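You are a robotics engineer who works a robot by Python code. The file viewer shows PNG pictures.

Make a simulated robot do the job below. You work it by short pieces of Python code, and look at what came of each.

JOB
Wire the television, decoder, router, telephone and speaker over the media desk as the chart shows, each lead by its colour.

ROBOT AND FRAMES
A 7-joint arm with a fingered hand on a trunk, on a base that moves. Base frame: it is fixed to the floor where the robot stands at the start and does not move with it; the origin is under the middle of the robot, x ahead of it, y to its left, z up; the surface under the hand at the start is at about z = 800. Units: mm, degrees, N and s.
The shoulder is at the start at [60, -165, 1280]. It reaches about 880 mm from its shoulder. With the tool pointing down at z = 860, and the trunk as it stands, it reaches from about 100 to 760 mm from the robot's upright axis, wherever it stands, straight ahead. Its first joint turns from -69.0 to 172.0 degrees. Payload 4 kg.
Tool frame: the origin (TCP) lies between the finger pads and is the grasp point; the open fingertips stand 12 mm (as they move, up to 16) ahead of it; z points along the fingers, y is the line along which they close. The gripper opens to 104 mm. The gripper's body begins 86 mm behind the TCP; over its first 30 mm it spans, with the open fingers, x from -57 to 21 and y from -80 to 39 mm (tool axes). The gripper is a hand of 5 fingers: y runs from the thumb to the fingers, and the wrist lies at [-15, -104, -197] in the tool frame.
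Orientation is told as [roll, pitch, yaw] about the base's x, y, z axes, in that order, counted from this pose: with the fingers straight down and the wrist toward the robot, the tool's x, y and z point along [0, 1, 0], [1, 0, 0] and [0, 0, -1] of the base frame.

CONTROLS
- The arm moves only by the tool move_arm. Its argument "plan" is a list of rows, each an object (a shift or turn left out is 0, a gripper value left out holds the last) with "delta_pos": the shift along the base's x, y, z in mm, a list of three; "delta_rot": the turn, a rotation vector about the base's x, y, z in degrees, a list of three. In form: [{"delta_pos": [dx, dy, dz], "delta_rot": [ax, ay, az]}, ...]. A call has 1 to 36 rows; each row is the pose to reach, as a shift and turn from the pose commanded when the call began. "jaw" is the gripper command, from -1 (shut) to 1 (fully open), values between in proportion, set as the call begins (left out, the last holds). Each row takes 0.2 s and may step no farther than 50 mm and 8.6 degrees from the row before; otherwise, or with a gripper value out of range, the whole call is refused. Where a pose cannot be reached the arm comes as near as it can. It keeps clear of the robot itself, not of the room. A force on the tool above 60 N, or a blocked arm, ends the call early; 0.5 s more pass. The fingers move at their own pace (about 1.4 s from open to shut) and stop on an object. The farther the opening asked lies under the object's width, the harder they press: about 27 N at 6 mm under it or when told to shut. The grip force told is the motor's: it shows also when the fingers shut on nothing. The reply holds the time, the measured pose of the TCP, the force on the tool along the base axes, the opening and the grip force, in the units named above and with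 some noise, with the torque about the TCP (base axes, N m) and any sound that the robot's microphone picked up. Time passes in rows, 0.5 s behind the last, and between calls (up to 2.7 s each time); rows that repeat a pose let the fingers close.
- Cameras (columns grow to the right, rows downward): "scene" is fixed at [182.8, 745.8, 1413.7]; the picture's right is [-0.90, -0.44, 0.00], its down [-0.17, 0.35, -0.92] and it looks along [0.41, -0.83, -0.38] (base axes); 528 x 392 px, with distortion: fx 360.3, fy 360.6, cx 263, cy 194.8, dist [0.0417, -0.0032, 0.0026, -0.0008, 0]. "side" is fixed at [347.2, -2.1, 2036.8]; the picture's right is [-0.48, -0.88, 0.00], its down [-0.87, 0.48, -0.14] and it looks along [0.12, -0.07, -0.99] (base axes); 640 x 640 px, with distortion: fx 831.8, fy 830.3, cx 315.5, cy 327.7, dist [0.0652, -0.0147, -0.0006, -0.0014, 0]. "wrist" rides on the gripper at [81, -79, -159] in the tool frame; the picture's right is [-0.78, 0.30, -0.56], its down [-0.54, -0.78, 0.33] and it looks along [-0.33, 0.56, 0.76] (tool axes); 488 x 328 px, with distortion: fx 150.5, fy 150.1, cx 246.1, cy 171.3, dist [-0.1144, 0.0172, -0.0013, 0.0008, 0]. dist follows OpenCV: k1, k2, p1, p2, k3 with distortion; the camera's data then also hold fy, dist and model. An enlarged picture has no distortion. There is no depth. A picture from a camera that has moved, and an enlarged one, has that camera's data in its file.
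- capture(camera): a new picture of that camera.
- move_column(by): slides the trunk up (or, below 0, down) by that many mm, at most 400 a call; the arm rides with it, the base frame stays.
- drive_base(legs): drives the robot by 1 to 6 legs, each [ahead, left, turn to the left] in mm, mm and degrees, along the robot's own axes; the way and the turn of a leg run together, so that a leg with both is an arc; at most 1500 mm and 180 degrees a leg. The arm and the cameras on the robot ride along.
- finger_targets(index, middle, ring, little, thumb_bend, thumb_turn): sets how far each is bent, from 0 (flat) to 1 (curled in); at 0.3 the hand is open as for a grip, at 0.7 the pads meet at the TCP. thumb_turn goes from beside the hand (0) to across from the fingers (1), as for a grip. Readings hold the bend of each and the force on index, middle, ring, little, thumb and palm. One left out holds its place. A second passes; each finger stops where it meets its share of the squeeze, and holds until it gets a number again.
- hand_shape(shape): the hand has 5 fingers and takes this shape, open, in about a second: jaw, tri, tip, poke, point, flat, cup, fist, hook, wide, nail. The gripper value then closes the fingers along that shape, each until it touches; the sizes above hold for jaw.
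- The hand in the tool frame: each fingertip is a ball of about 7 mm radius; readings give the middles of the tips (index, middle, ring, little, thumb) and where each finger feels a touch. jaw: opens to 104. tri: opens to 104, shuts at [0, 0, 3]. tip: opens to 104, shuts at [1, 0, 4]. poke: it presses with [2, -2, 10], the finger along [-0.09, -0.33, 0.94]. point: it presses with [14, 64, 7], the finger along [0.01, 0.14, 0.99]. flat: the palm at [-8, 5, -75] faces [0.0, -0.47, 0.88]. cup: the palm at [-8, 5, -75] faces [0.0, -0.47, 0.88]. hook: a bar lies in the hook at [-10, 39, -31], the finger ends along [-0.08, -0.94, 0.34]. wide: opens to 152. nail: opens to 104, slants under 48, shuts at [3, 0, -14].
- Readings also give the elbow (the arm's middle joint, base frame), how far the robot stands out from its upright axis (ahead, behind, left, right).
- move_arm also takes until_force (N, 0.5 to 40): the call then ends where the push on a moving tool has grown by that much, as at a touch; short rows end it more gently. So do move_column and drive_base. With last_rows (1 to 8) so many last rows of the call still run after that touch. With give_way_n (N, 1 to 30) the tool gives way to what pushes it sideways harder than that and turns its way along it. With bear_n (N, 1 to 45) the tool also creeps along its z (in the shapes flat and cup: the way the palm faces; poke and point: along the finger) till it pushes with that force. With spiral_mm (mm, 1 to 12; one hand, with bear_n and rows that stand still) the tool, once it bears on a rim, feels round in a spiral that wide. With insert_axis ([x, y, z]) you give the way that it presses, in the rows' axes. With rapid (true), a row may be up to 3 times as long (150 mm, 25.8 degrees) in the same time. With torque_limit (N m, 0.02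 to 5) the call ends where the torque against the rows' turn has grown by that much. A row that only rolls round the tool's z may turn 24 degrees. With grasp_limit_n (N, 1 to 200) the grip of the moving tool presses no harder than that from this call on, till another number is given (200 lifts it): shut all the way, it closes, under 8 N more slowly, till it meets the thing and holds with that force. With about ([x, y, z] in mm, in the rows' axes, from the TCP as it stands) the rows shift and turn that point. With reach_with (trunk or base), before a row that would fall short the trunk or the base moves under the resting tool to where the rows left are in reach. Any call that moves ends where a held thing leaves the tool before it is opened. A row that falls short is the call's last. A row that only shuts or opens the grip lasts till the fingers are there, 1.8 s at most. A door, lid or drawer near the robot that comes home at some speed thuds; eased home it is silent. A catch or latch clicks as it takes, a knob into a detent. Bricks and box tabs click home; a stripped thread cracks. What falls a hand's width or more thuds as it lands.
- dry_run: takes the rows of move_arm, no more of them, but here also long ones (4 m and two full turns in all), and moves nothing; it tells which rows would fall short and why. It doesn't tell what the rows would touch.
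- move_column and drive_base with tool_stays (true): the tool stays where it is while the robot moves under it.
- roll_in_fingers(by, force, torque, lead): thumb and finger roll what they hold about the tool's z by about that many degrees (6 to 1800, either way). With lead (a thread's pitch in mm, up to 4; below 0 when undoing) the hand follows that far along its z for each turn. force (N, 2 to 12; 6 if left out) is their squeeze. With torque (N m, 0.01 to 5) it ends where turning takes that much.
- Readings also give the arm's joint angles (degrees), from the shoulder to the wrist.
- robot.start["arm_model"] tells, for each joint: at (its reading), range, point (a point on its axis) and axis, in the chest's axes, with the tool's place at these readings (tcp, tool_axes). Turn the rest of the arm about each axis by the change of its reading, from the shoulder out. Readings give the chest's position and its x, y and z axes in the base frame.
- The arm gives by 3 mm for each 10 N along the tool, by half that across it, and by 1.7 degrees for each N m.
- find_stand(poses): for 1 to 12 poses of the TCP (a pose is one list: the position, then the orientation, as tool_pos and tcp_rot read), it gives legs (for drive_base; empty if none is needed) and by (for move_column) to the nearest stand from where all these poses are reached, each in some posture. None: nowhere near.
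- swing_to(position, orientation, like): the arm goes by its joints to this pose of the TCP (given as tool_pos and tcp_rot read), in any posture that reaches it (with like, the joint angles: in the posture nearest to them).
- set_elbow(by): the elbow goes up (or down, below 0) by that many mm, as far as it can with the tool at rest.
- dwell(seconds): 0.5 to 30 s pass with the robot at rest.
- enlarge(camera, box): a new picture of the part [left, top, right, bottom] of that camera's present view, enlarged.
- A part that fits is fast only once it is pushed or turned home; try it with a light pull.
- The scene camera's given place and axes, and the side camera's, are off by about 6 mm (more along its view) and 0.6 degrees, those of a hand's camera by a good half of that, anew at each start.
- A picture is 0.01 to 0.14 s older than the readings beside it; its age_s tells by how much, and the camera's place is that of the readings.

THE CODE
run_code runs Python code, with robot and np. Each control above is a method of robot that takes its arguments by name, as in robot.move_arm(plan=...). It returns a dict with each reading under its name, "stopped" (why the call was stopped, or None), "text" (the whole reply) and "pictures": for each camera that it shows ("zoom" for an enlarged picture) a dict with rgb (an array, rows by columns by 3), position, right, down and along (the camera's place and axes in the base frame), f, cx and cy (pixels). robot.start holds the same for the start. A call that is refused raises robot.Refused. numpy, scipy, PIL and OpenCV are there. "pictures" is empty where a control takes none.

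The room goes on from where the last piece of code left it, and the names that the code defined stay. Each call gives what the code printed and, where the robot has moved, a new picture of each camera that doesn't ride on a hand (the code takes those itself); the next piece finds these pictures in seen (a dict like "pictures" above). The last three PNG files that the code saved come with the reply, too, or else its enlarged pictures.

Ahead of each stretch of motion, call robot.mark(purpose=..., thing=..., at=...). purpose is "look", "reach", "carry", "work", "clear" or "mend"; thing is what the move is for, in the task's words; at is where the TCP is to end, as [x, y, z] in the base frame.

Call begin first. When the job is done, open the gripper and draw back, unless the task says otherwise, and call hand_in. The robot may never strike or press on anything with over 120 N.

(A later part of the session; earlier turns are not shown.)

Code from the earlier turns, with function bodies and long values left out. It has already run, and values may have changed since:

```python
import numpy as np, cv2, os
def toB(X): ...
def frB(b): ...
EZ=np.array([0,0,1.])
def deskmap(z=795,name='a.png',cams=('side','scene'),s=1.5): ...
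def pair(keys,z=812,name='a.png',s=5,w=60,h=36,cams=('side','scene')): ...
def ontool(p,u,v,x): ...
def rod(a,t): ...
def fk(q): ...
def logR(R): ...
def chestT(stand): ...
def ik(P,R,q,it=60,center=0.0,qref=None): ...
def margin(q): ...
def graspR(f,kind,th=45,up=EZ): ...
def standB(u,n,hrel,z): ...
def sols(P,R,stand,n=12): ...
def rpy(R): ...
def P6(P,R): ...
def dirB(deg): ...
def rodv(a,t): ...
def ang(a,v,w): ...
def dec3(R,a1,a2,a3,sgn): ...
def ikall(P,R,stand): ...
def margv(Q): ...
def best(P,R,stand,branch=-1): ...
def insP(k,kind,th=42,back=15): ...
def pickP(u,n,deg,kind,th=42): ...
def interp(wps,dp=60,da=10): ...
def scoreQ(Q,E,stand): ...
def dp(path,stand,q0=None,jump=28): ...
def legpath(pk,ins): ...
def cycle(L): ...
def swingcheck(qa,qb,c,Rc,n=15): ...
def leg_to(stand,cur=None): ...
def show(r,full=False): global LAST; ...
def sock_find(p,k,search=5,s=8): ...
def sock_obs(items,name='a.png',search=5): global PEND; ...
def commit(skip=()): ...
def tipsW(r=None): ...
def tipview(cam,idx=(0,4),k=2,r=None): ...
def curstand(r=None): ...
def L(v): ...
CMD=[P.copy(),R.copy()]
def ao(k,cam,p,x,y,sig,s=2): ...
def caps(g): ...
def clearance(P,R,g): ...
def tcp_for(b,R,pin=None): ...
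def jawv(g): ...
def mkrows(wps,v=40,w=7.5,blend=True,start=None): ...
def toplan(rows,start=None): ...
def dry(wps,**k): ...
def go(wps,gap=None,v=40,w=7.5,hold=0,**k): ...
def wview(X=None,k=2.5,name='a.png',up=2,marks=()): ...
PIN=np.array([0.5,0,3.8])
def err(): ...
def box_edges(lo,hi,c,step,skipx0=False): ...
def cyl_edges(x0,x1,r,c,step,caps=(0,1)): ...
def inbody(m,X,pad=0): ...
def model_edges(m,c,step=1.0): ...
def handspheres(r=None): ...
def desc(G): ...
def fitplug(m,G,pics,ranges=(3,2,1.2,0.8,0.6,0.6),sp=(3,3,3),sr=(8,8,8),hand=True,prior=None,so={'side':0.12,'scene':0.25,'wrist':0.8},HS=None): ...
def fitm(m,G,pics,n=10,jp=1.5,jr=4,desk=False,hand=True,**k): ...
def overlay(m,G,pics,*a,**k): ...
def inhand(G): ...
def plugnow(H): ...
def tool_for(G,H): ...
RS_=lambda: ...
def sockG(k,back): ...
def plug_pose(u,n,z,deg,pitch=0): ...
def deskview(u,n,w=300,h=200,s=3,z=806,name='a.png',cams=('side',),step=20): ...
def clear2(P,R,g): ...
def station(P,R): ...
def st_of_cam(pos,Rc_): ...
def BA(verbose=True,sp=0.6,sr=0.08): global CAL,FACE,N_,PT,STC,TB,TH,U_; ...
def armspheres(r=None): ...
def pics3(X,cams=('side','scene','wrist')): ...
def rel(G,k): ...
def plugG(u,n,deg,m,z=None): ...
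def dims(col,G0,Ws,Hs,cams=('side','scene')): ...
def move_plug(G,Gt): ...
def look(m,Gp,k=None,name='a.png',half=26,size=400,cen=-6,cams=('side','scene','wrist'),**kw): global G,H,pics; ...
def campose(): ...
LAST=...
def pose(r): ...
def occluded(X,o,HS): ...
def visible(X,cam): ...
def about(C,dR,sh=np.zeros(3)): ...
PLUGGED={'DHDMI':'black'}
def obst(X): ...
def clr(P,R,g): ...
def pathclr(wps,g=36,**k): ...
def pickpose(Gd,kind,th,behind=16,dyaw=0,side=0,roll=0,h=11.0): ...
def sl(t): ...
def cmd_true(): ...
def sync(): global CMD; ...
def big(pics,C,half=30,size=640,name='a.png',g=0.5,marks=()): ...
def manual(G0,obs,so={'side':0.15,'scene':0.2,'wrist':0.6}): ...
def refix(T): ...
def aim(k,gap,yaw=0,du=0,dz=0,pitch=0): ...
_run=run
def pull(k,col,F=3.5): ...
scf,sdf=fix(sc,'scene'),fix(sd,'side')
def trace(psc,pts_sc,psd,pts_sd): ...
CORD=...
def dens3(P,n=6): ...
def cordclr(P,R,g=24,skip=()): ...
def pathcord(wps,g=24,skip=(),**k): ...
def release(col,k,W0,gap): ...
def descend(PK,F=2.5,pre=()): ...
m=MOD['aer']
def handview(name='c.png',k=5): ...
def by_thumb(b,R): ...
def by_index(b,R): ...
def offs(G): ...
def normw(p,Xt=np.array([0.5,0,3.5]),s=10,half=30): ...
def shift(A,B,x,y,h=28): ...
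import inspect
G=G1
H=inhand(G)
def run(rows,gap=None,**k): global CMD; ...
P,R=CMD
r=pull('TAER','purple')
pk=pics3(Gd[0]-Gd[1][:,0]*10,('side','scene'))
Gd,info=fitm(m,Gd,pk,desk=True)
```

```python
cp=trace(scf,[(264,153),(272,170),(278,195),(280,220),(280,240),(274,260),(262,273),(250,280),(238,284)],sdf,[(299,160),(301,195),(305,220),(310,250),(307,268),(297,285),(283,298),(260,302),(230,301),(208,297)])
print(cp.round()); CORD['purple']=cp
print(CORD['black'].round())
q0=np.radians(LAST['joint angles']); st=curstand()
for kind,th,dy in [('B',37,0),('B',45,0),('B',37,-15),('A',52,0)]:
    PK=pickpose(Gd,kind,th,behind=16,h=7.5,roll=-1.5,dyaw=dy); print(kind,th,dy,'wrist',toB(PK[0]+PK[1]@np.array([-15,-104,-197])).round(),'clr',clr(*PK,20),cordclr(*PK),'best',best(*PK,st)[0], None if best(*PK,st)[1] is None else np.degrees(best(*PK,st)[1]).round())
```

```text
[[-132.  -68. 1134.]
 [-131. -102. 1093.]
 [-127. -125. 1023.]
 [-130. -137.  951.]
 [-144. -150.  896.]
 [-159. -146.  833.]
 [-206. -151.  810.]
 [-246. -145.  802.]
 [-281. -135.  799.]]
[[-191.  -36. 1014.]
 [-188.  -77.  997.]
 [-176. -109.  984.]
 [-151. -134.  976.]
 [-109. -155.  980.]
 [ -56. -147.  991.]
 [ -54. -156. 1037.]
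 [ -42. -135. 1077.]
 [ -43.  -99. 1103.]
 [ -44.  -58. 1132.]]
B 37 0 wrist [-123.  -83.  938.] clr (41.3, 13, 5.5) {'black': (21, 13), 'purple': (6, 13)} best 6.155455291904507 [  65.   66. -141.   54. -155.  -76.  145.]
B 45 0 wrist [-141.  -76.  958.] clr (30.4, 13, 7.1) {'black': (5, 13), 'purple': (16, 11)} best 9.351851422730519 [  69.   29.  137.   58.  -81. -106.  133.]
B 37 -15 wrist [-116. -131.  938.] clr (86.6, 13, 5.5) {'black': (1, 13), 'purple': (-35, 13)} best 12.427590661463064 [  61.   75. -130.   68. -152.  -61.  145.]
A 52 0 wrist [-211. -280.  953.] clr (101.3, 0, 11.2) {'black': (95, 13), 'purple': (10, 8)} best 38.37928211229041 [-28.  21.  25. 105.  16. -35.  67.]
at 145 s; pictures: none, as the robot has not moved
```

```python
PK=pickpose(Gd,'A',54,behind=16,h=7.5,roll=0)
Ra=CMD[1]; rv=logR(PK[1]@Ra.T); print(np.degrees(np.linalg.norm(rv)))
W0=[(CMD[0]-N_*30+EZ*24,CMD[1])]
W=[(frB([-175,-115,1165]),sl(0.15)),(frB([-255,-170,1080]),sl(0.6)),(frB([-300,-150,920]),sl(0.95)),(PK[0]+EZ*35,PK[1])]
print(pathclr(W0+W,g=20)); print(pathcord(W0+W,g=20))
H0=(PK[1].T@(Gd[0]-PK[0]),PK[1].T@Gd[1])
T1=tool_for(aim('OAER',60,dz=-20),H0); T2=tool_for(aim('OAER',-13),H0)
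v,Q=dp(interp([tuple(CMD)]+W0+W+[PK,(PK[0]+EZ*60,PK[1]),T1,T2],80,12),st,q0); print(v); print(Q.round()[::2]); print(clr(*T2,8))
```

```text
129.53569281475177
[-0.6, 12.1, 35.9, 59.5, 73.9, 85.9, 98.7, 98.9, 100.5, 104.5, 111.1, 117.5, 117.2, 101.7, 92.5, 91.4, 92.2, 92.0, 98.4, 100.5, 98.0]
{'black': [54, 69, 92, 112, 123, 132, 131, 125, 122, 121, 122, 120, 110, 90, 69, 55, 47, 43, 57, 68, 75], 'purple': [25, 12, 21, 43, 53, 60, 68, 79, 90, 91, 92, 91, 87, 79, 75, 73, 72, 70, 60, 47, 37]}
4.614784335802314
[[ -23.   49.   69.   99.   83.  -75.  -93.]
 [ -34.   46.   77.  114.   85.  -72.  -73.]
 [ -47.   42.   77.  127.   78.  -59.  -40.]
 [ -53.   41.   71.  134.   63.  -52.   -5.]
 [ -46.   37.   60.  139.   47.  -58.   25.]
 [ -34.   28.   44.  133.   32.  -60.   40.]
 [ -25.   16.   36.  124.   23.  -58.   52.]
 [ -27.   21.   25.  105.   17.  -39.   66.]
 [ -23.   19.   27.  119.    5.  -59.   79.]
 [  -8.   15.   20.  122.  -18.  -83.   95.]
 [   9.   11.   13.  116.  -39. -104.  104.]
 [  29.    9.   19.   96.  -51. -103.  103.]]
(6.2, 2, 99.0)
at 145 s; pictures: none, as the robot has not moved
```

```python
def rollG(G,deg): return G[0],rod(G[1][:,0],np.radians(deg))@G[1]
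for ro in (0,20,35,50,70,90):
    T1=tool_for(rollG(aim('OAER',60,dz=-20),ro),H0); T2=tool_for(rollG(aim('OAER',-13),ro),H0)
    v,Q=dp(interp([tuple(CMD)]+W0+W+[PK,(PK[0]+EZ*60,PK[1]),T1,T2],80,12),st,q0); print(ro,round(v,1),Q[-1].round(),'wrist',toB(T2[0]+T2[1]@np.array([-15,-104,-197])).round(),clr(*T2,8),best(*T2,st)[0].round(),cordclr(*T2))
```

```text
0 4.6 [  29.    9.   19.   96.  -51. -103.  103.] wrist [-443. -146. 1170.] (6.2, 2, 99.0) 21.0 {'black': (106, 3), 'purple': (168, 3)}
20 4.6 [  28.   11.   26.  102.  -32. -105.  107.] wrist [-384. -146. 1196.] (6.2, 2, 99.0) 20.0 {'black': (94, 0), 'purple': (147, 9)}
35 4.6 [  29.   10.   35.  105.  -20. -105.  109.] wrist [-335. -146. 1201.] (6.2, 2, 99.0) 19.0 {'black': (83, 0), 'purple': (137, 9)}
50 4.6 [  19.   21.   34.  106.    9. -105.  127.] wrist [-287. -146. 1194.] (6.2, 2, 99.0) 24.0 {'black': (67, 9), 'purple': (105, 14)}
70 4.6 [  8.  27.  39. 105.  36. -92. 139.] wrist [-229. -146. 1166.] (6.2, 2, 99.0) 39.0 {'black': (54, 9), 'purple': (41, 14)}
90 4.6 [  9.  20.  49. 100.  50. -87. 133.] wrist [-184. -146. 1119.] (6.2, 2, 99.0) 44.0 {'black': (41, 12), 'purple': (21, 14)}
at 145 s; pictures: none, as the robot has not moved
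```

```python
r=release('purple','TAER',W0,20)
robot.mark(purpose='reach',thing='loose purple plug',at=L(PK[0]))
W[-1]=(PK[0]+EZ*22,PK[1])
r=go(W,gap=20)
Gd2,info=fitm(m,Gd,pics3(Gd[0]-Gd[1][:,0]*10),desk=True); print(desc(Gd2),info)
wview(Gd[0]-Gd[1][:,0]*14,name='a.png')
Gp=aim('TAER',-13); pk=pics3(Gp[0]); G1,info=fitm(m,Gp,pk,sr=(0.1,2,2),sp=(2,.6,.6)); print(rel(G1,'TAER'),info); overlay(m,G1,pk,'b.png',half=26,size=400,cen=-10)
```

```text
(off by [-0.57  0.56  1.69] 0.2 deg)
t 147.9 stop: None | B [-134.3  -49.9 1161.7] F(u,n,z) [-0.4 -0.4 -0.1] gap 19.6 grip 0.1 q [-39, 51, 77, 106, 91, -68, -87] elb [  31. -460. 1120.]
   > joints allow a turn about the tool's z of: [360.0, -140.0]
   (off by [-0.21 -2.7  -3.58] 0.2 deg)
t 152.6 stop: None | B [-299.2 -136.3  828.7] F(u,n,z) [ 0.5 -0.7 -0.6] gap 19.2 grip 0.0 q [-22, 12, 32, 109, 21, -45, 52] elb [-118. -587.  971.]
   > joints allow a turn about the tool's z of: [230.0, -320.0]
centre [-303.4 -132.1  806. ] front [-316.5 -127.3  806. ] dir 70.0 pitch -0.1 roll -0.0 {'sd': array([0.16, 0.15, 0.23, 0.7 , 0.48, 0.29]), 'inl': 208.9, 'n': 351, 'off': [[-0.0, -0.0], [-0.0, -0.0], [0.0, 0.7]], 'next': [208.7, 208.5, 208.5]}
tip du -0.10 dn 12.78 dz 0.30 | yaw 0.9 pitch 1.1 roll -0.0 {'sd': array([0.21, 0.16, 0.28, 0.1 , 0.52, 0.44]), 'inl': 129.9, 'n': 196, 'off': [[0.0, 0.0], [-0.0, -0.0]], 'next': [127.9, 126.7, 126.4]}
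at 153 s; pictures: scene, side, a.png, b.png
```

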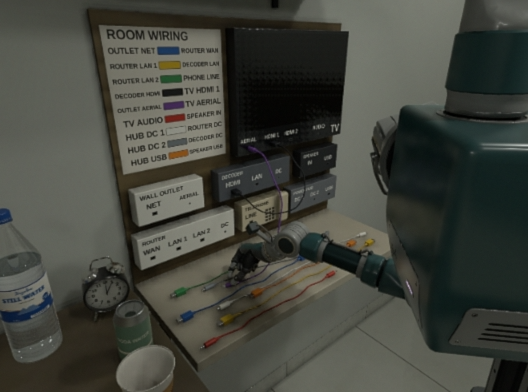

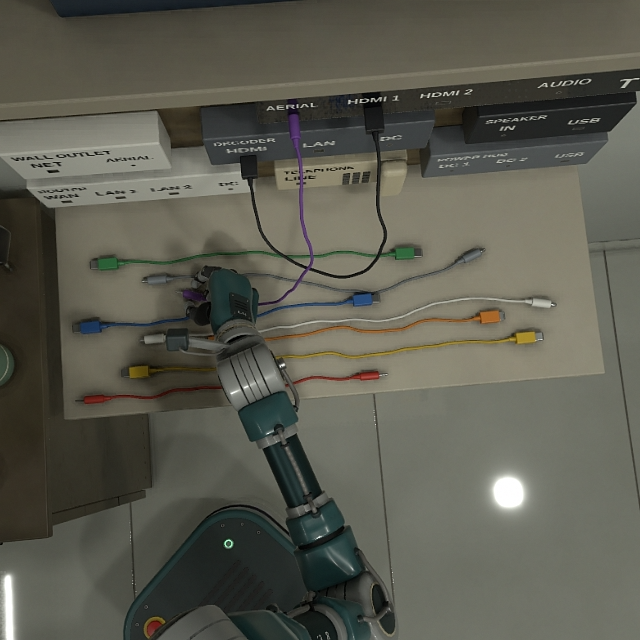

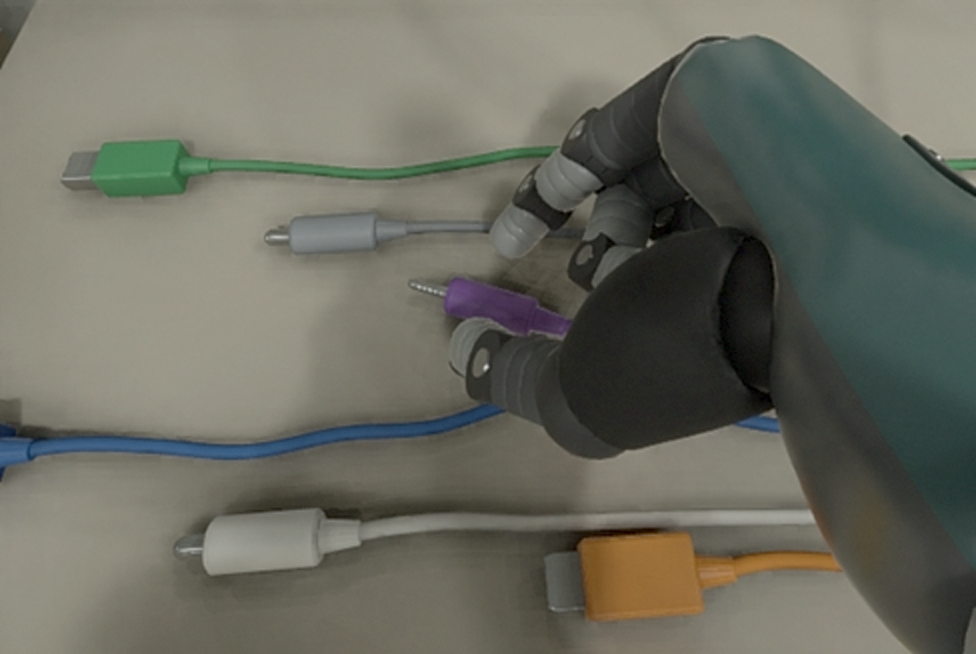

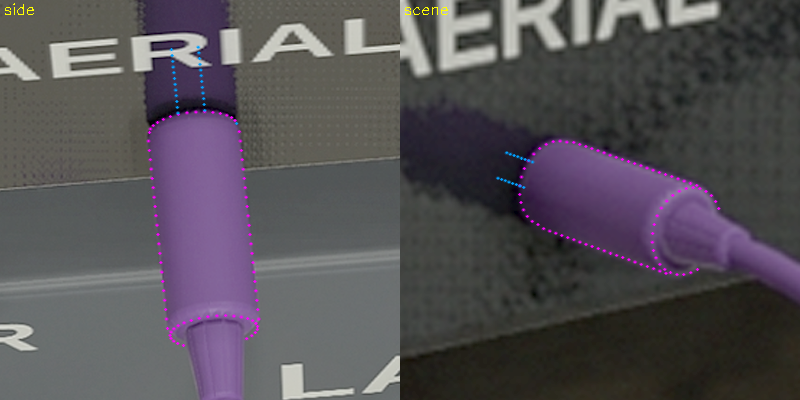

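```python
CMD[0]=CMD[0]+0.5*(pose(LAST)[0]-CMD[0])
r=descend(PK,F=3); print(offs(Gd)); print(r['touch'] if 'touch' in r else '')
wview(Gd[0]-Gd[1][:,0]*14,k=4,name='a.png')
```

```text
(off by [-0.74  0.23  1.42] 0.2 deg)
t 153.6 stop: None | B [-300.  -132.8  815.2] F(u,n,z) [-0.7 -0.5  0.5] gap 19.2 grip 0.0 q [-22, 12, 32, 106, 21, -43, 51] elb [-122. -582.  968.]
   > joints allow a turn about the tool's z of: [220.0, -320.0]
   (resynced, off by 9.0 mm 0.2 deg)
t 155.2 stop: stopped in row 6: the force on the tool changed by as much as was asked; the commanded pose now lies on the row's line, as far along as the tool got | B [-299.6 -131.9  812.7] F(u,n,z) [-0.2 -0.5  0.8] gap 19.1 grip 0.0 q [-22, 12, 32, 106, 21, -43, 51] elb [-121. -585.  965.]
   > joints allow a turn about the tool's z of: [220.0, -320.0]
   > stopped in row 6: the force on the tool changed by as much as was asked; the commanded pose now lies on the row's line, as far along as the tool got
[0.1, 0.1, 0.0, 0.0, 0.0, 0.0] [[-296.5, -114.9, 809.2], [-307.1, -148.4, 810.7]]
tips [[-14.6, -18.5, 3.3], [-16.1, 16.6, 4.8]] | pinch line above axis 4.09
at 155 s; pictures: scene, side, a.png
```

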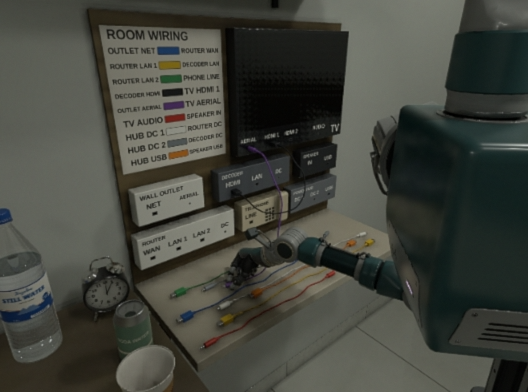

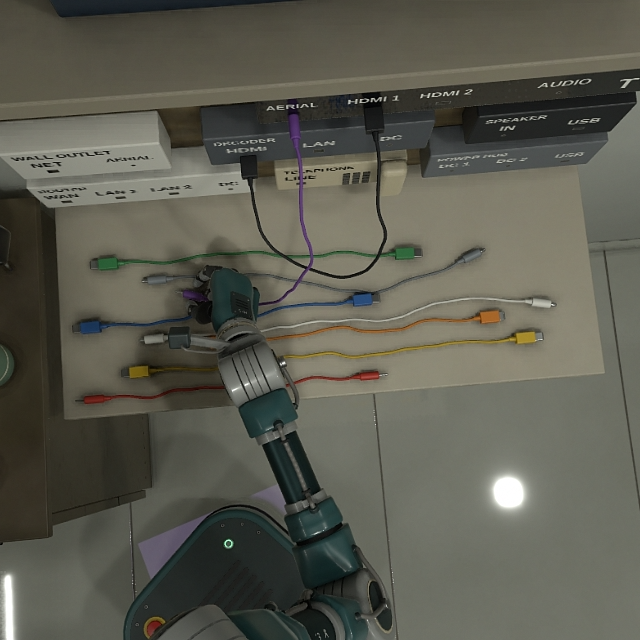

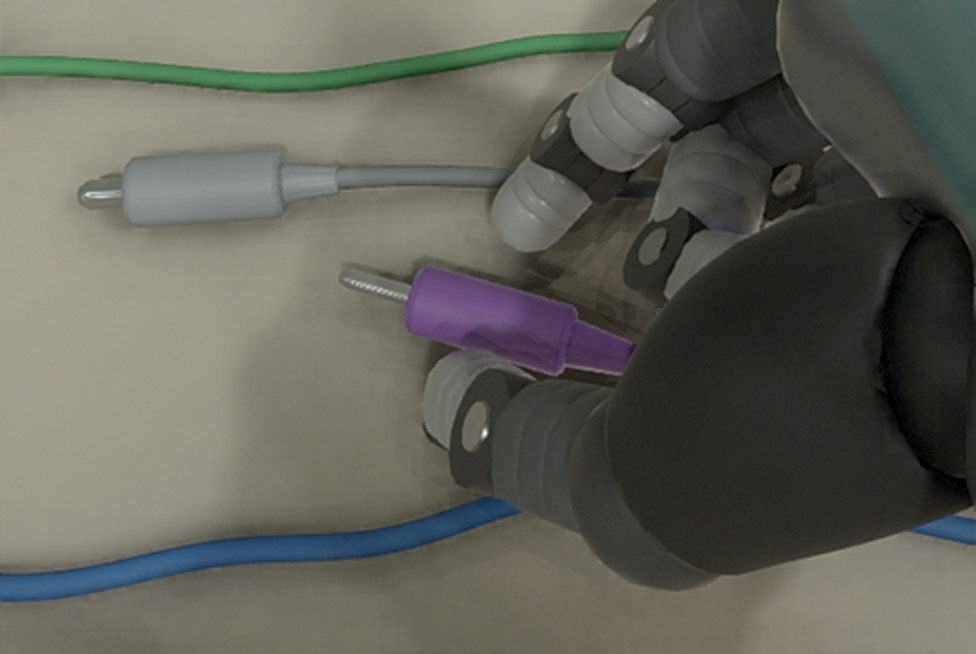

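```python
P,R=CMD
r=run([(P-EZ*1.3,R),(P-EZ*2.6,R),(P-EZ*2.6,R)]); print(r['finger forces'],toB(tipsW()[[0,4]]).round(1).tolist(),offs(Gd)); print(r['fingertips'])
```

```text
(off by [0.41 0.85 1.6 ] 0.2 deg)
t 155.9 stop: None | B [-298.9 -132.2  811.7] F(u,n,z) [ 0.1 -1.2  4.3] gap 19.4 grip 0.0 q [-22, 12, 32, 106, 21, -42, 51] elb [-121. -585.  965.]
   > touch: [[-4.5, 18.4, 10.7], -, -, -, [-3.9, -20.7, 12.2]]
   > joints allow a turn about the tool's z of: [220.0, -320.0]
[0.8, 0.1, 0.1, 0.1, 3.9, 0.0] [[-295.8, -115.2, 808.2], [-307.5, -147.8, 810.2]] tips [[-15.4, -18.4, 2.3], [-15.5, 16.2, 4.3]] | pinch line above axis 3.36
[[0.3, 17.0, 4.5], [-8.0, -3.7, -48.1], [-24.6, -7.3, -56.0], [-37.1, -7.5, -61.8], [1.4, -17.6, 2.9]]
at 156 s; pictures: scene, side
```

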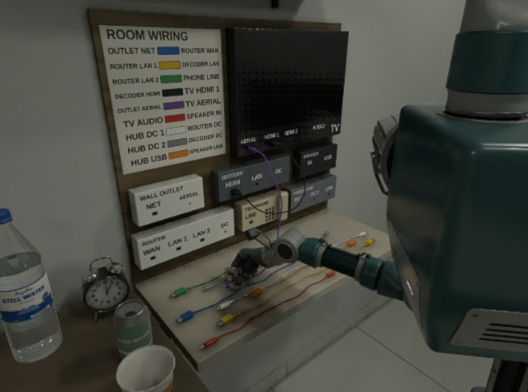

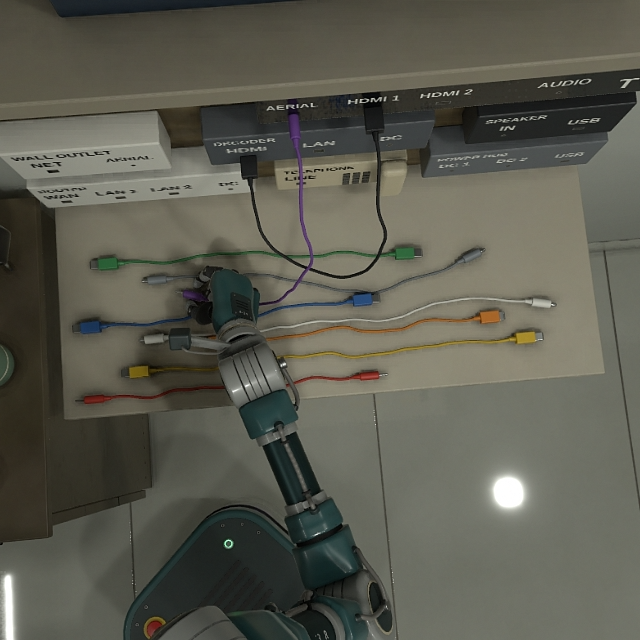

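```python
P,R=CMD
r=run([(P+EZ*1.0,R)]*5,gap=0,grasp_limit_n=8); print(r['finger forces'],toB(tipsW()[[0,4]]).round(1).tolist()); print(r['fingertips'])
look(m,Gd,None,'a.png',sr=(0.1,4,4),sp=(2,2,1)); print(offs(G))
```

```text
(off by [-1.58  0.41  0.2 ] 0.2 deg)
t 157.4 stop: None | B [-300.8 -132.7  811.3] F(u,n,z) [-0.3  0.2  2.6] gap 6.5 grip 7.1 q [-22, 12, 32, 106, 21, -43, 51] elb [-117. -582.  968.]
   > mean force: [-0.23, 0.41, 2.45]
   > touch: [[0.6, 4.2, 4.9], -, -, -, [-0.1, -6.3, 6.1]]
   > joints allow a turn about the tool's z of: [220.0, -320.0]
[6.9, 0.1, 0.0, 0.0, 7.3, 0.0] [[-301.7, -123.4, 809.3], [-307.8, -141.3, 810.3]]
[[2.0, 8.4, 3.9], [-8.0, -3.8, -53.3], [-25.2, -6.5, -59.6], [-35.7, -7.5, -66.6], [2.3, -10.5, 2.9]]
centre [-303.5 -131.7  806. ] front [-316.9 -127.7  805.9] dir 73.2 pitch -0.4 roll 0.0 {'sd': array([0.16, 0.19, 0.31, 0.1 , 1.12, 0.41]), 'inl': 135.8, 'n': 255, 'off': [[0.0, 0.0], [-0.0, 0.0], [-0.3, -0.0]], 'next': [135.4, 135.4, 130.3]}
tips [[-13.4, -8.4, 3.4], [-12.8, 10.4, 4.4]] | pinch line above axis 3.81
at 157 s; pictures: scene, side, a.png
```

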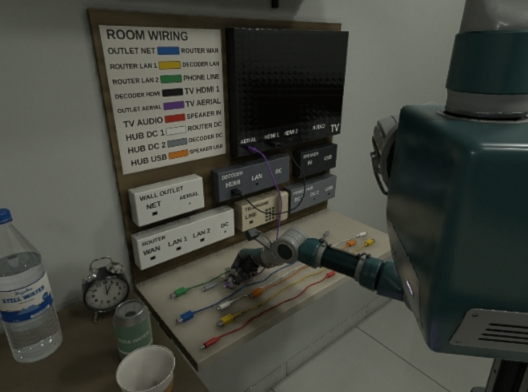

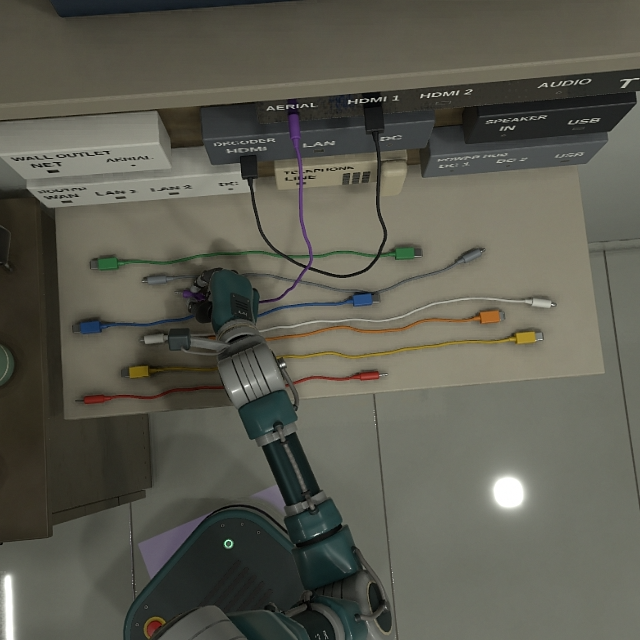

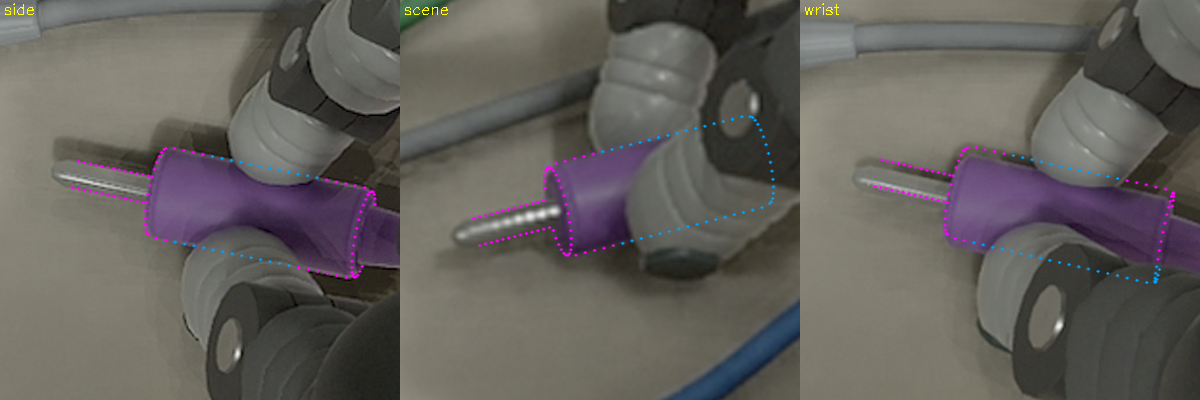

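```python
def touches(G,r=None):
    r=r or LAST; P,R=pose(r); import re
    l=[x for x in r['text'].split('\n') if x.startswith('touch')]
    if not l: return None
    T=np.array(eval(l[0][6:].replace('-,','None,').replace(', -]',', None]')),dtype=object); out=[]
    for t in (T[0],T[4]):
        if t is None: out.append(None); continue
        out.append(((P+R@np.array(t,float)-G[0])@G[1]).round(1).tolist())
    return out
print(touches(G))
RO=60
T2=tool_for(rollG(aim('OAER',9),RO),H); T1=tool_for(rollG(aim('OAER',45,dz=-12),RO),H)
Ra=CMD[1]; rv=logR(T2[1]@Ra.T); print(np.degrees(np.linalg.norm(rv)))
W=[(CMD[0]+EZ*28,Ra),(frB([-318,-125,925]),sl(0.45)),(T1[0],sl(0.95)),T2]
print(pathclr(W,g=8)); print(pathcord(W,g=8,skip=('purple',)))
v,Q=dp(interp([tuple(CMD)]+W,80,12),st,np.radians(LAST['joint angles'])); print(v,Q[-1].round(),len(mkrows(W)))
if dry(W):
    robot.mark(purpose='carry',thing='purple plug to wall outlet AERIAL',at=L(T2[0]))
    r=go(W); print(r['finger forces'])
    look(m,plugnow(H),'OAER','a.png',sr=(0.1,6,6),sp=(2,2,2)); print(offs(G),touches(G))
```

```text
[[-13.7, -4.2, 1.7], [-13.0, 6.3, 0.4]]
92.14498705742963
[98.6, 98.3, 98.5, 97.6, 92.6, 89.3, 86.2, 81.8, 78.0, 75.5, 74.4, 70.0, 57.9, 38.1, 27.0]
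{'black': [83, 74, 68, 63, 61, 57, 55, 54, 54, 56, 59, 63, 66, 65, 65]}
19.108118983221328 [  2.  37.  29. 110.  37. -95. 153.] 15
15 rows: every row is in reach
   (off by [-0.63 -0.15 -1.74] 0.2 deg)
t 161.0 stop: None | B [-334.9  -39.  1015.8] F(u,n,z) [-0.7  0.1 -1. ] gap 6.1 grip 3.4 q [18, 17, 40, 110, 15, -106, 129] elb [-252. -407.  981.]
   > touch: [[-0.7, 5.0, 5.0], -, -, -, [-0.2, -5.9, 6.0]]
   > joints allow a turn about the tool's z of: [40.0, -360.0]
[3.0, 0.1, 0.0, 0.1, 2.7, 0.0]
tip du -0.56 dn -6.13 dz -1.59 | yaw -3.1 pitch 0.6 roll 59.8 {'sd': array([0.21, 0.26, 0.21, 0.1 , 0.4 , 0.52]), 'inl': 134.6, 'n': 259, 'off': [[0.1, -0.0], [0.0, 0.1], [-0.3, 0.8]], 'next': [110.4, 107.8, 107.1]}
tips [[-16.7, -10.4, 4.2], [-16.3, 11.9, 5.8]] | pinch line above axis 4.90 [[-17.6, -5.6, 2.4], [-16.2, 5.2, 1.8]]
at 161 s; pictures: scene, side, a.png
```

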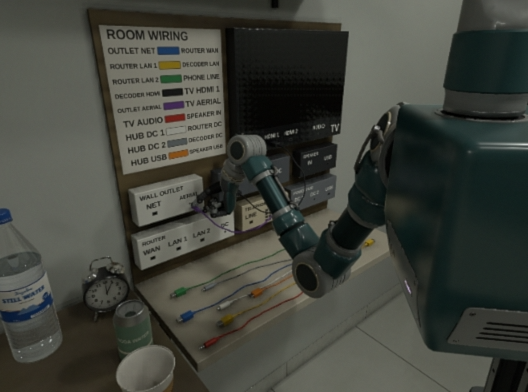

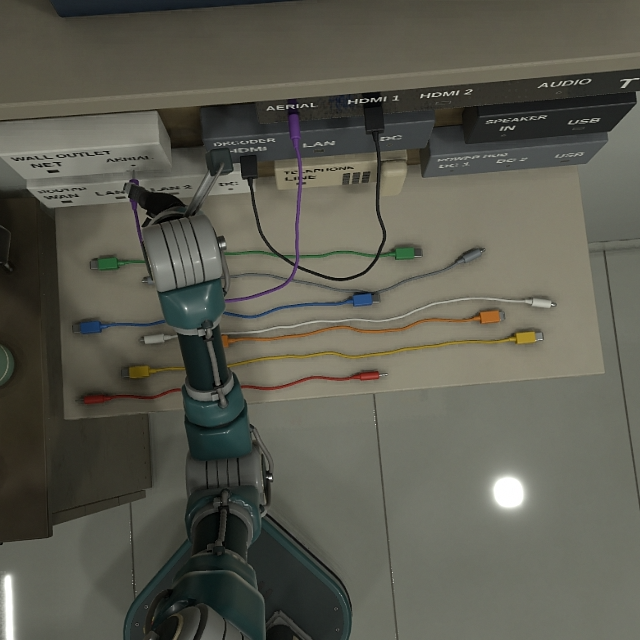

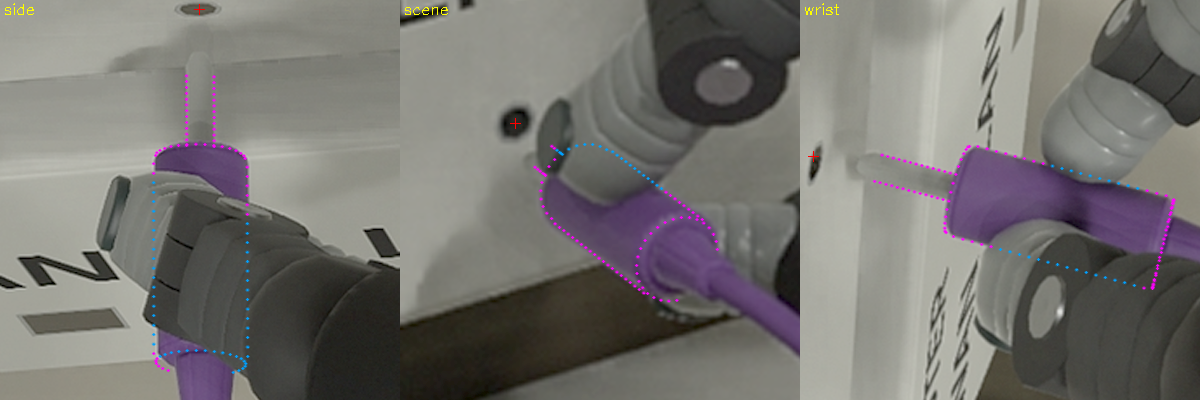

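```python
T=move_plug(G,rollG(aim('OAER',2.0,dz=0.2),RO))
robot.mark(purpose='work',thing='purple plug into wall outlet AERIAL',at=L(T[0]+N_*15))
r=run([T]); look(m,plugnow(H),'OAER','a.png',sr=(0.1,3,3),sp=(1.5,1.5,1.5)); print(offs(G),touches(G))
```

```text
(off by [-0.01  0.76 -1.97] 0.2 deg)
t 162.3 stop: None | B [-331.9  -33.7 1017.7] F(u,n,z) [ 0.2  0.1 -0.3] gap 6.1 grip 4.4 q [18, 18, 41, 108, 18, -107, 126] elb [-245. -400.  985.]
   > touch: [[0.1, 6.0, 5.2], -, -, -, [-0.3, -4.7, 5.1]]
   > joints allow a turn about the tool's z of: [50.0, -360.0]
tip du 0.77 dn -2.57 dz -0.45 | yaw 1.7 pitch 0.7 roll 60.2 {'sd': array([0.21, 0.26, 0.2 , 0.1 , 0.42, 0.45]), 'inl': 128.8, 'n': 267, 'off': [[-0.0, -0.1], [-0.0, -0.0], [1.0, -0.4]], 'next': [125.5, 121.3, 115.4]}
tips [[-16.1, -10.8, 3.9], [-15.2, 12.1, 4.5]] | pinch line above axis 4.19 [[-15.6, -5.5, 2.2], [-15.3, 5.2, 2.0]]
at 162 s; pictures: scene, side, a.png
```

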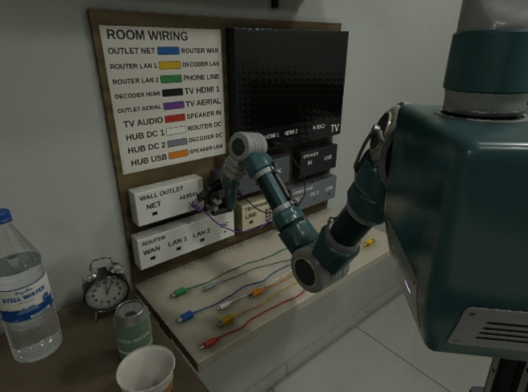

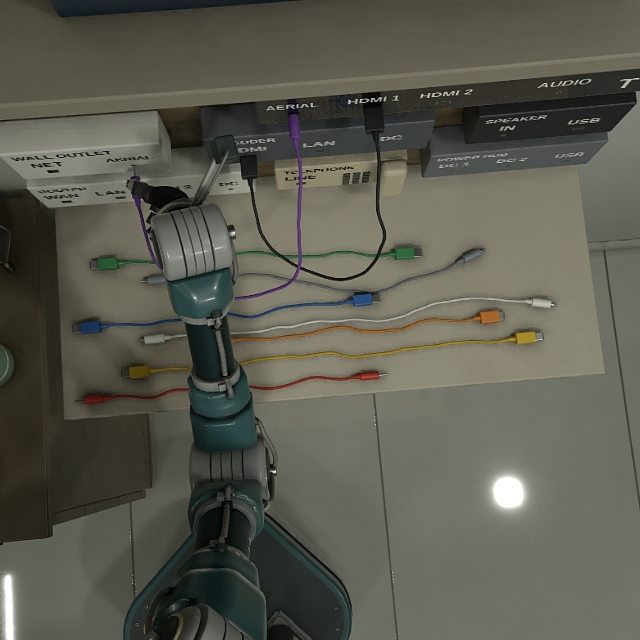

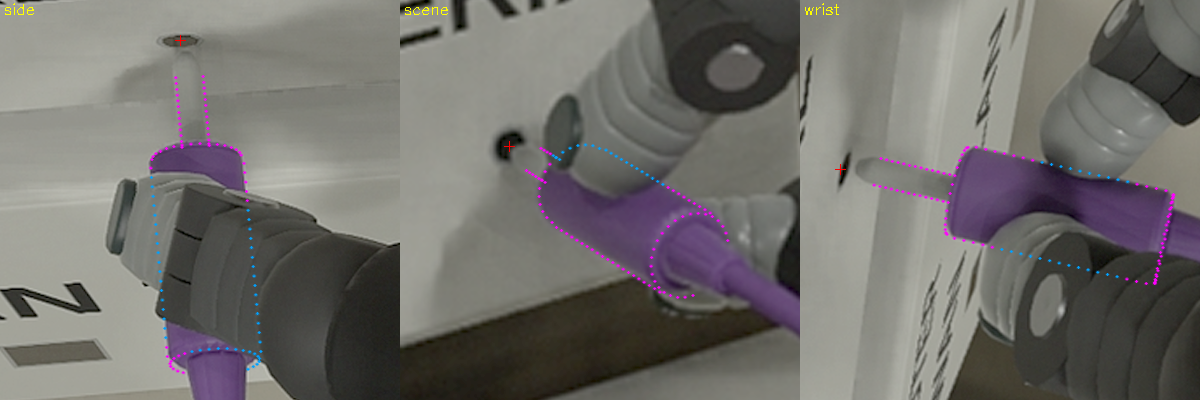

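```python
P,R=CMD; sh=-U_*0.9+EZ*0.45
rows=[(P+sh+N_*1.2,R)]+[(P+sh-U_*0.1*i+N_*(1.2+1.6*i),R) for i in range(1,9)]
r=run(rows,until_force=4.0); print(r['finger forces'])
look(m,plugnow(H),'OAER','a.png',sr=(0.1,5,5),sp=(2.5,1.5,1.5)); print(offs(G),touches(G))
```

```text
(off by [ 1.57 -0.07  0.28] 0.2 deg)
t 164.6 stop: None | B [-332.1  -20.5 1020.4] F(u,n,z) [ 2.7 -2.2 -0.4] gap 3.5 grip 8.0 q [20, 20, 40, 105, 17, -106, 126] elb [-250. -390.  991.]
   > joints allow a turn about the tool's z of: [50.0, -360.0]
[0.0, 0.0, 0.1, 0.1, 0.1, 0.0]
tip du 1.26 dn 8.34 dz 2.54 | yaw -1.5 pitch -2.0 roll 60.1 {'sd': array([0.36, 0.41, 0.43, 0.1 , 1.14, 0.75]), 'inl': 30.2, 'n': 183, 'off': [[0.0, -0.0], [0.0, 0.0], [-0.1, 0.3]], 'next': [28.5, 20.4, 20.3]}
tips [[-13.0, -6.8, 5.2], [-14.5, 4.5, 5.9]] | pinch line above axis 5.62 None
at 165 s; pictures: scene, side, a.png
```

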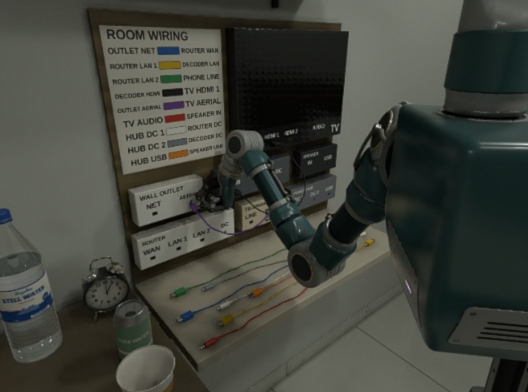

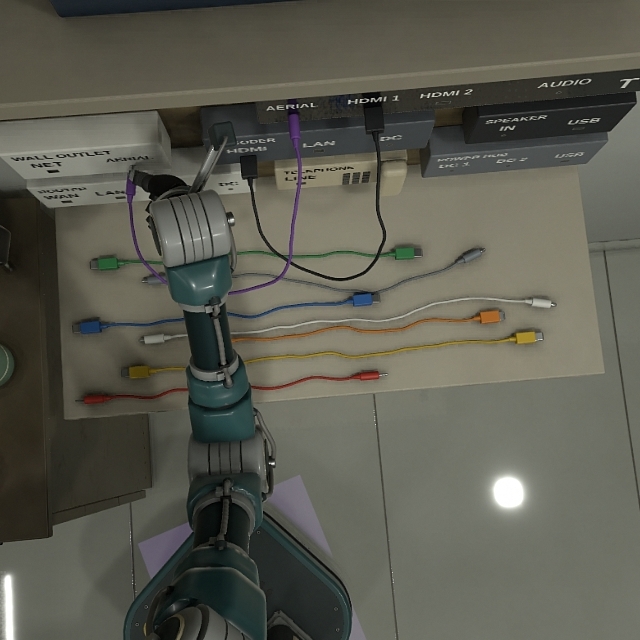

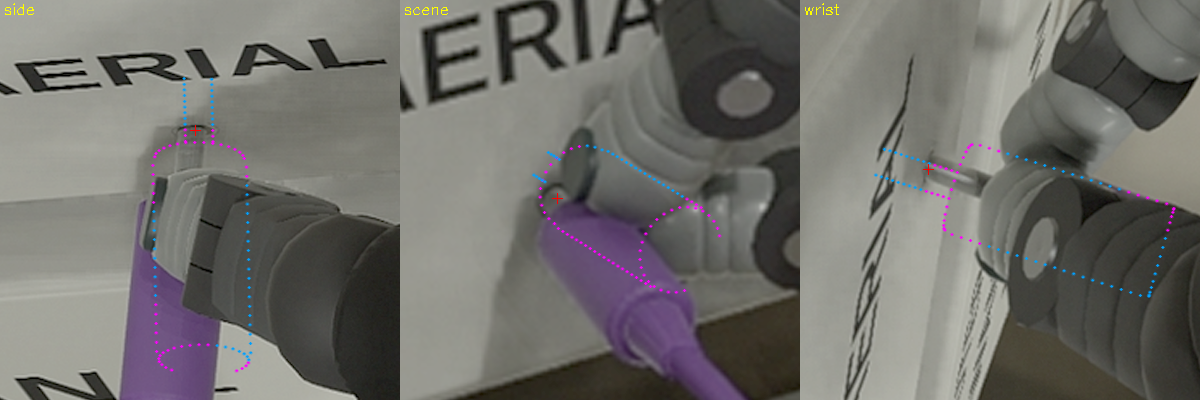

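```python
pics=pics3(PT['OAER']-N_*18)
res=[]
for dn in (2,4):
  for yw in (-10,-5):
    for pt in (4,10):
        Gp=rollG(aim('OAER',-dn,yaw=yw,pitch=pt),60)
        G1,info=fitm(m,Gp,pics,n=3,sr=(0.1,6,6),sp=(2,0.8,0.8),so={'side':0.15,'scene':0.2,'wrist':0.5}); res.append((info['inl'],info['n'],G1))
res.sort(key=lambda t:-t[0])
for a,b,G1 in res[:4]: print(rel(G1,'OAER'),a,b)
G=res[0][2]
overlay(m,G,pics,'a.png',half=30,size=520,cen=-8,marks=[PT['OAER']]); print(offs(G)); print(LAST['text'])
```

```text
tip du 0.23 dn 3.29 dz 0.20 | yaw -9.6 pitch 4.8 roll 59.6 124.0 225
tip du 0.29 dn 3.79 dz 0.02 | yaw -9.6 pitch 4.4 roll 59.7 123.1 230
tip du 0.38 dn 3.77 dz 0.07 | yaw -9.7 pitch 4.5 roll 60.0 122.3 229
tip du 0.32 dn 3.29 dz 0.23 | yaw -9.8 pitch 4.9 roll 60.0 121.8 225
tips [[-6.5, -4.4, 10.9], [-7.5, 6.9, 11.9]] | pinch line above axis 11.24
time: 164.6
tool_pos: [745.1, 34.3, 1020.4]
tcp_rot: [30.0, 60.1, -117.7]
contact_force: [-3.1, -1.6, -0.4]
ft_torque: [0.02, 0.0, 0.01]
finger_gap: 3.5
finger_force: 8.0
shape: tip
bend: [0.71, 0.99, 1.0, 1.0, 0.69, 1.0]
finger forces: [0.0, 0.0, 0.1, 0.1, 0.1, 0.0]
fingertips: [[1.6, 5.5, 2.6], [-7.4, -2.8, -56.8], [-25.6, -4.2, -63.3], [-36.9, -5.6, -68.5], [0.8, -5.8, 1.2]]
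joint angles: [20.1, 19.5, 40.4, 105.3, 17.1, -106.2, 126.1]
elbow: [373.9, 108.3, 991.0]
joints allow a turn about the tool's z of: [50.0, -360.0]
trunk travel left (down, up): [-776.0, 134.0]
robot x, y, heading: [102.3, 315.7, 20.4]
stands out: [523.0, 240.0, 240.0, 534.0]
chest position: [105.8, 311.7, 1280.7]
chest axes: [[0.9376, 0.3477, -0.0011], [-0.3477, 0.9376, 0.0033], [0.0022, -0.0027, 1.0]]
at 165 s; pictures: a.png
```

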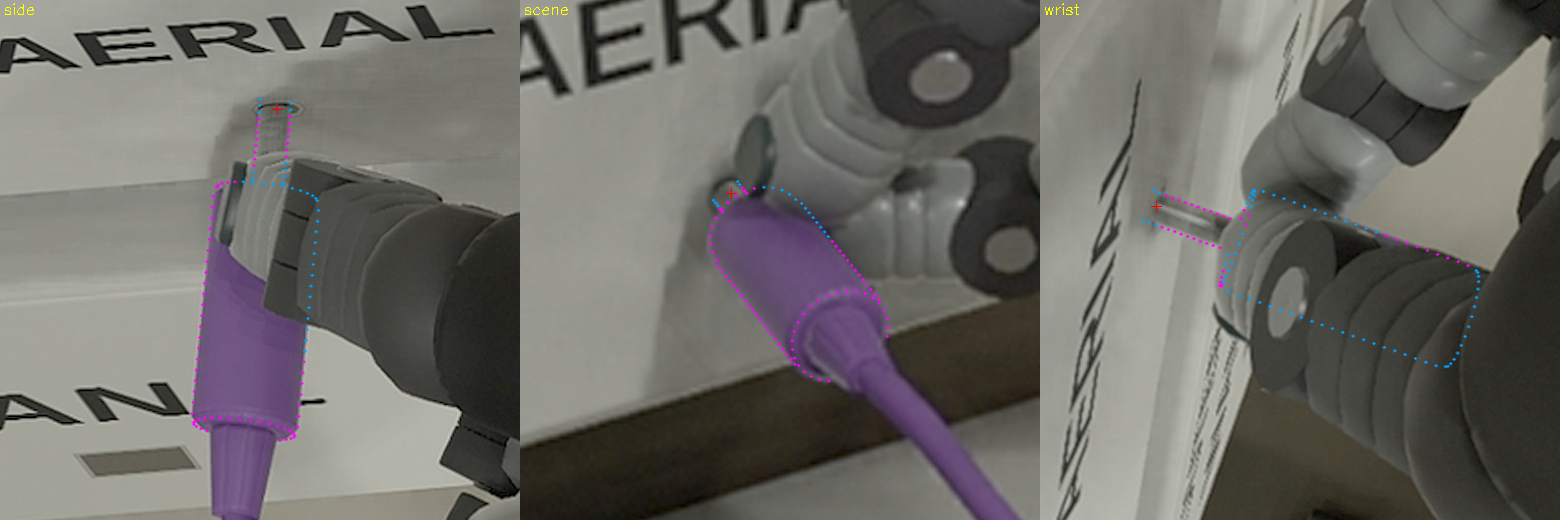

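```python
P,R=pose(LAST); C=caps(4); X=toB(P+C[:,:3]@R.T); d=obst(X)-C[:,3]
for i in range(len(C)//6): j=i*6+d[i*6:i*6+6].argmin(); print(i,round(d[j],1),X[j].round(),C[j,3],end=' | ')
print(); print('cam',toB(P+R@np.array([81,-79,-159.])).round(),cordclr(P,R,4))
r=robot.enlarge(camera='side',box=[100,100,280,280]); r=robot.enlarge(camera='scene',box=[170,130,290,250])
```

```text
0 27.2 [-289.  -37. 1009.] 9.5 | 1 15.8 [-311.  -25. 1005.] 9.0 | 2 8.9 [-331.  -17. 1010.] 8.3 | 3 36.4 [-297.  -45. 1002.] 9.0 | 4 33.8 [-313.  -42. 1024.] 8.5 | 5 54.2 [-303.  -63. 1006.] 9.0 | 6 52.7 [-318.  -61. 1028.] 8.5 | 7 72.8 [-308.  -82. 1014.] 9.0 | 8 69.5 [-318.  -78. 1031.] 8.0 | 9 42.8 [-255.  -61. 1035.] 12.0 | 10 16.3 [-330.  -28. 1047.] 12.0 | 11 9.4 [-339.  -18. 1027.] 8.5 | 12 56.8 [-255.  -74. 1067.] 17.0 | 13 60.7 [-274. -103. 1120.] 42.0 | 14 10.7 [-218.  -38. 1178.] 27.0 | 15 25.7 [-218.  -38. 1178.] 12.0 | 
cam [-218.  -38. 1178.] {'black': (57, 9), 'purple': (72, 14)}
at 165 s; pictures: 618_zoom.png, 619_zoom.png
```

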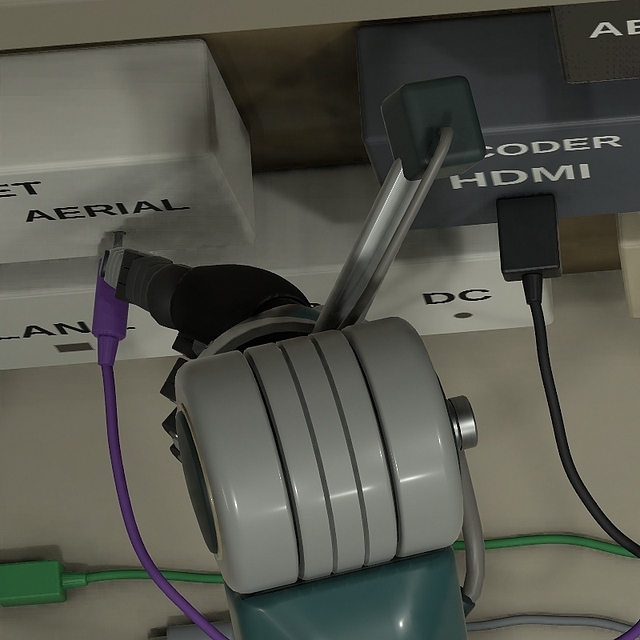

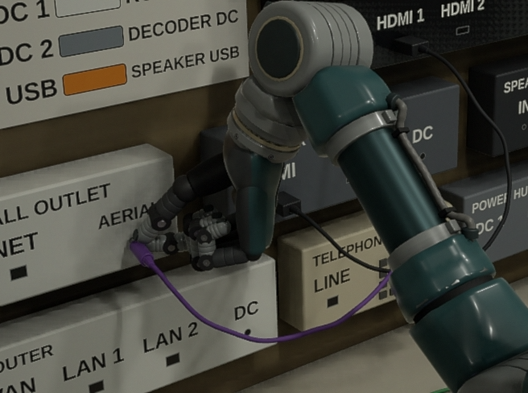

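```python
def onaxis(G,kind,th,behind=16,up=0):
    R=graspR(G[1][:,0],kind,th,up=G[1][:,2]); return G[0]-G[1][:,0]*behind+G[1][:,2]*up-R@PIN,R
T=onaxis(G,'A',50,behind=17,up=0.5)
sync()
P,R=CMD; Ra=R; rv=logR(T[1]@Ra.T)
Wm=(T[0]+G[1][:,2]*9,sl(0.8))
print(toB(T[0]).round(1),np.degrees(np.linalg.norm(rv)),pathclr([Wm,T],g=22,v=5,w=4))
robot.mark(purpose='mend',thing='purple plug in wall outlet AERIAL, new grip',at=L(T[0]))
r=run([(P+G[1][:,2]*1.0,R)]*2+mkrows([Wm,T],v=5,w=4,start=(P+G[1][:,2]*1.0,R)),gap=24)
look(m,G,'OAER','a.png',sr=(0.1,4,4),sp=(1.5,0.8,0.8),size=520); print(offs(G)); Pn,Rn=pose(LAST); print(((Pn+Rn@PIN-G[0])@G[1]).round(1))
```

```text
[-341.5  -29.5 1013.7] 17.441736071689316 [9.2, 11.7, 14.2, 16.1, 16.0, 15.3, 14.9]
   (off by [-1.21  0.62 -1.73] 0.2 deg)
t 167.2 stop: None | B [-342.7  -28.9 1012. ] F(u,n,z) [ 1.1  0.5 -0.2] gap 24.8 grip 0.0 q [13, 13, 34, 114, 5, -93, 141] elb [-252. -441.  965.]
   > joints allow a turn about the tool's z of: [60.0, -240.0]
tip du -0.18 dn 2.59 dz 0.16 | yaw -5.3 pitch 7.8 roll 58.6 {'sd': array([0.2 , 0.27, 0.22, 0.1 , 0.49, 0.48]), 'inl': 169.6, 'n': 299, 'off': [[0.1, -0.0], [-0.0, 0.0], [0.2, 0.8]], 'next': [169.2, 169.0, 168.7]}
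tips [[-17.7, -18.0, -3.2], [-15.7, 21.3, -1.6]] | pinch line above axis -2.47
[-15.9   1.4  -2.4]
at 167 s; pictures: scene, side, a.png
```

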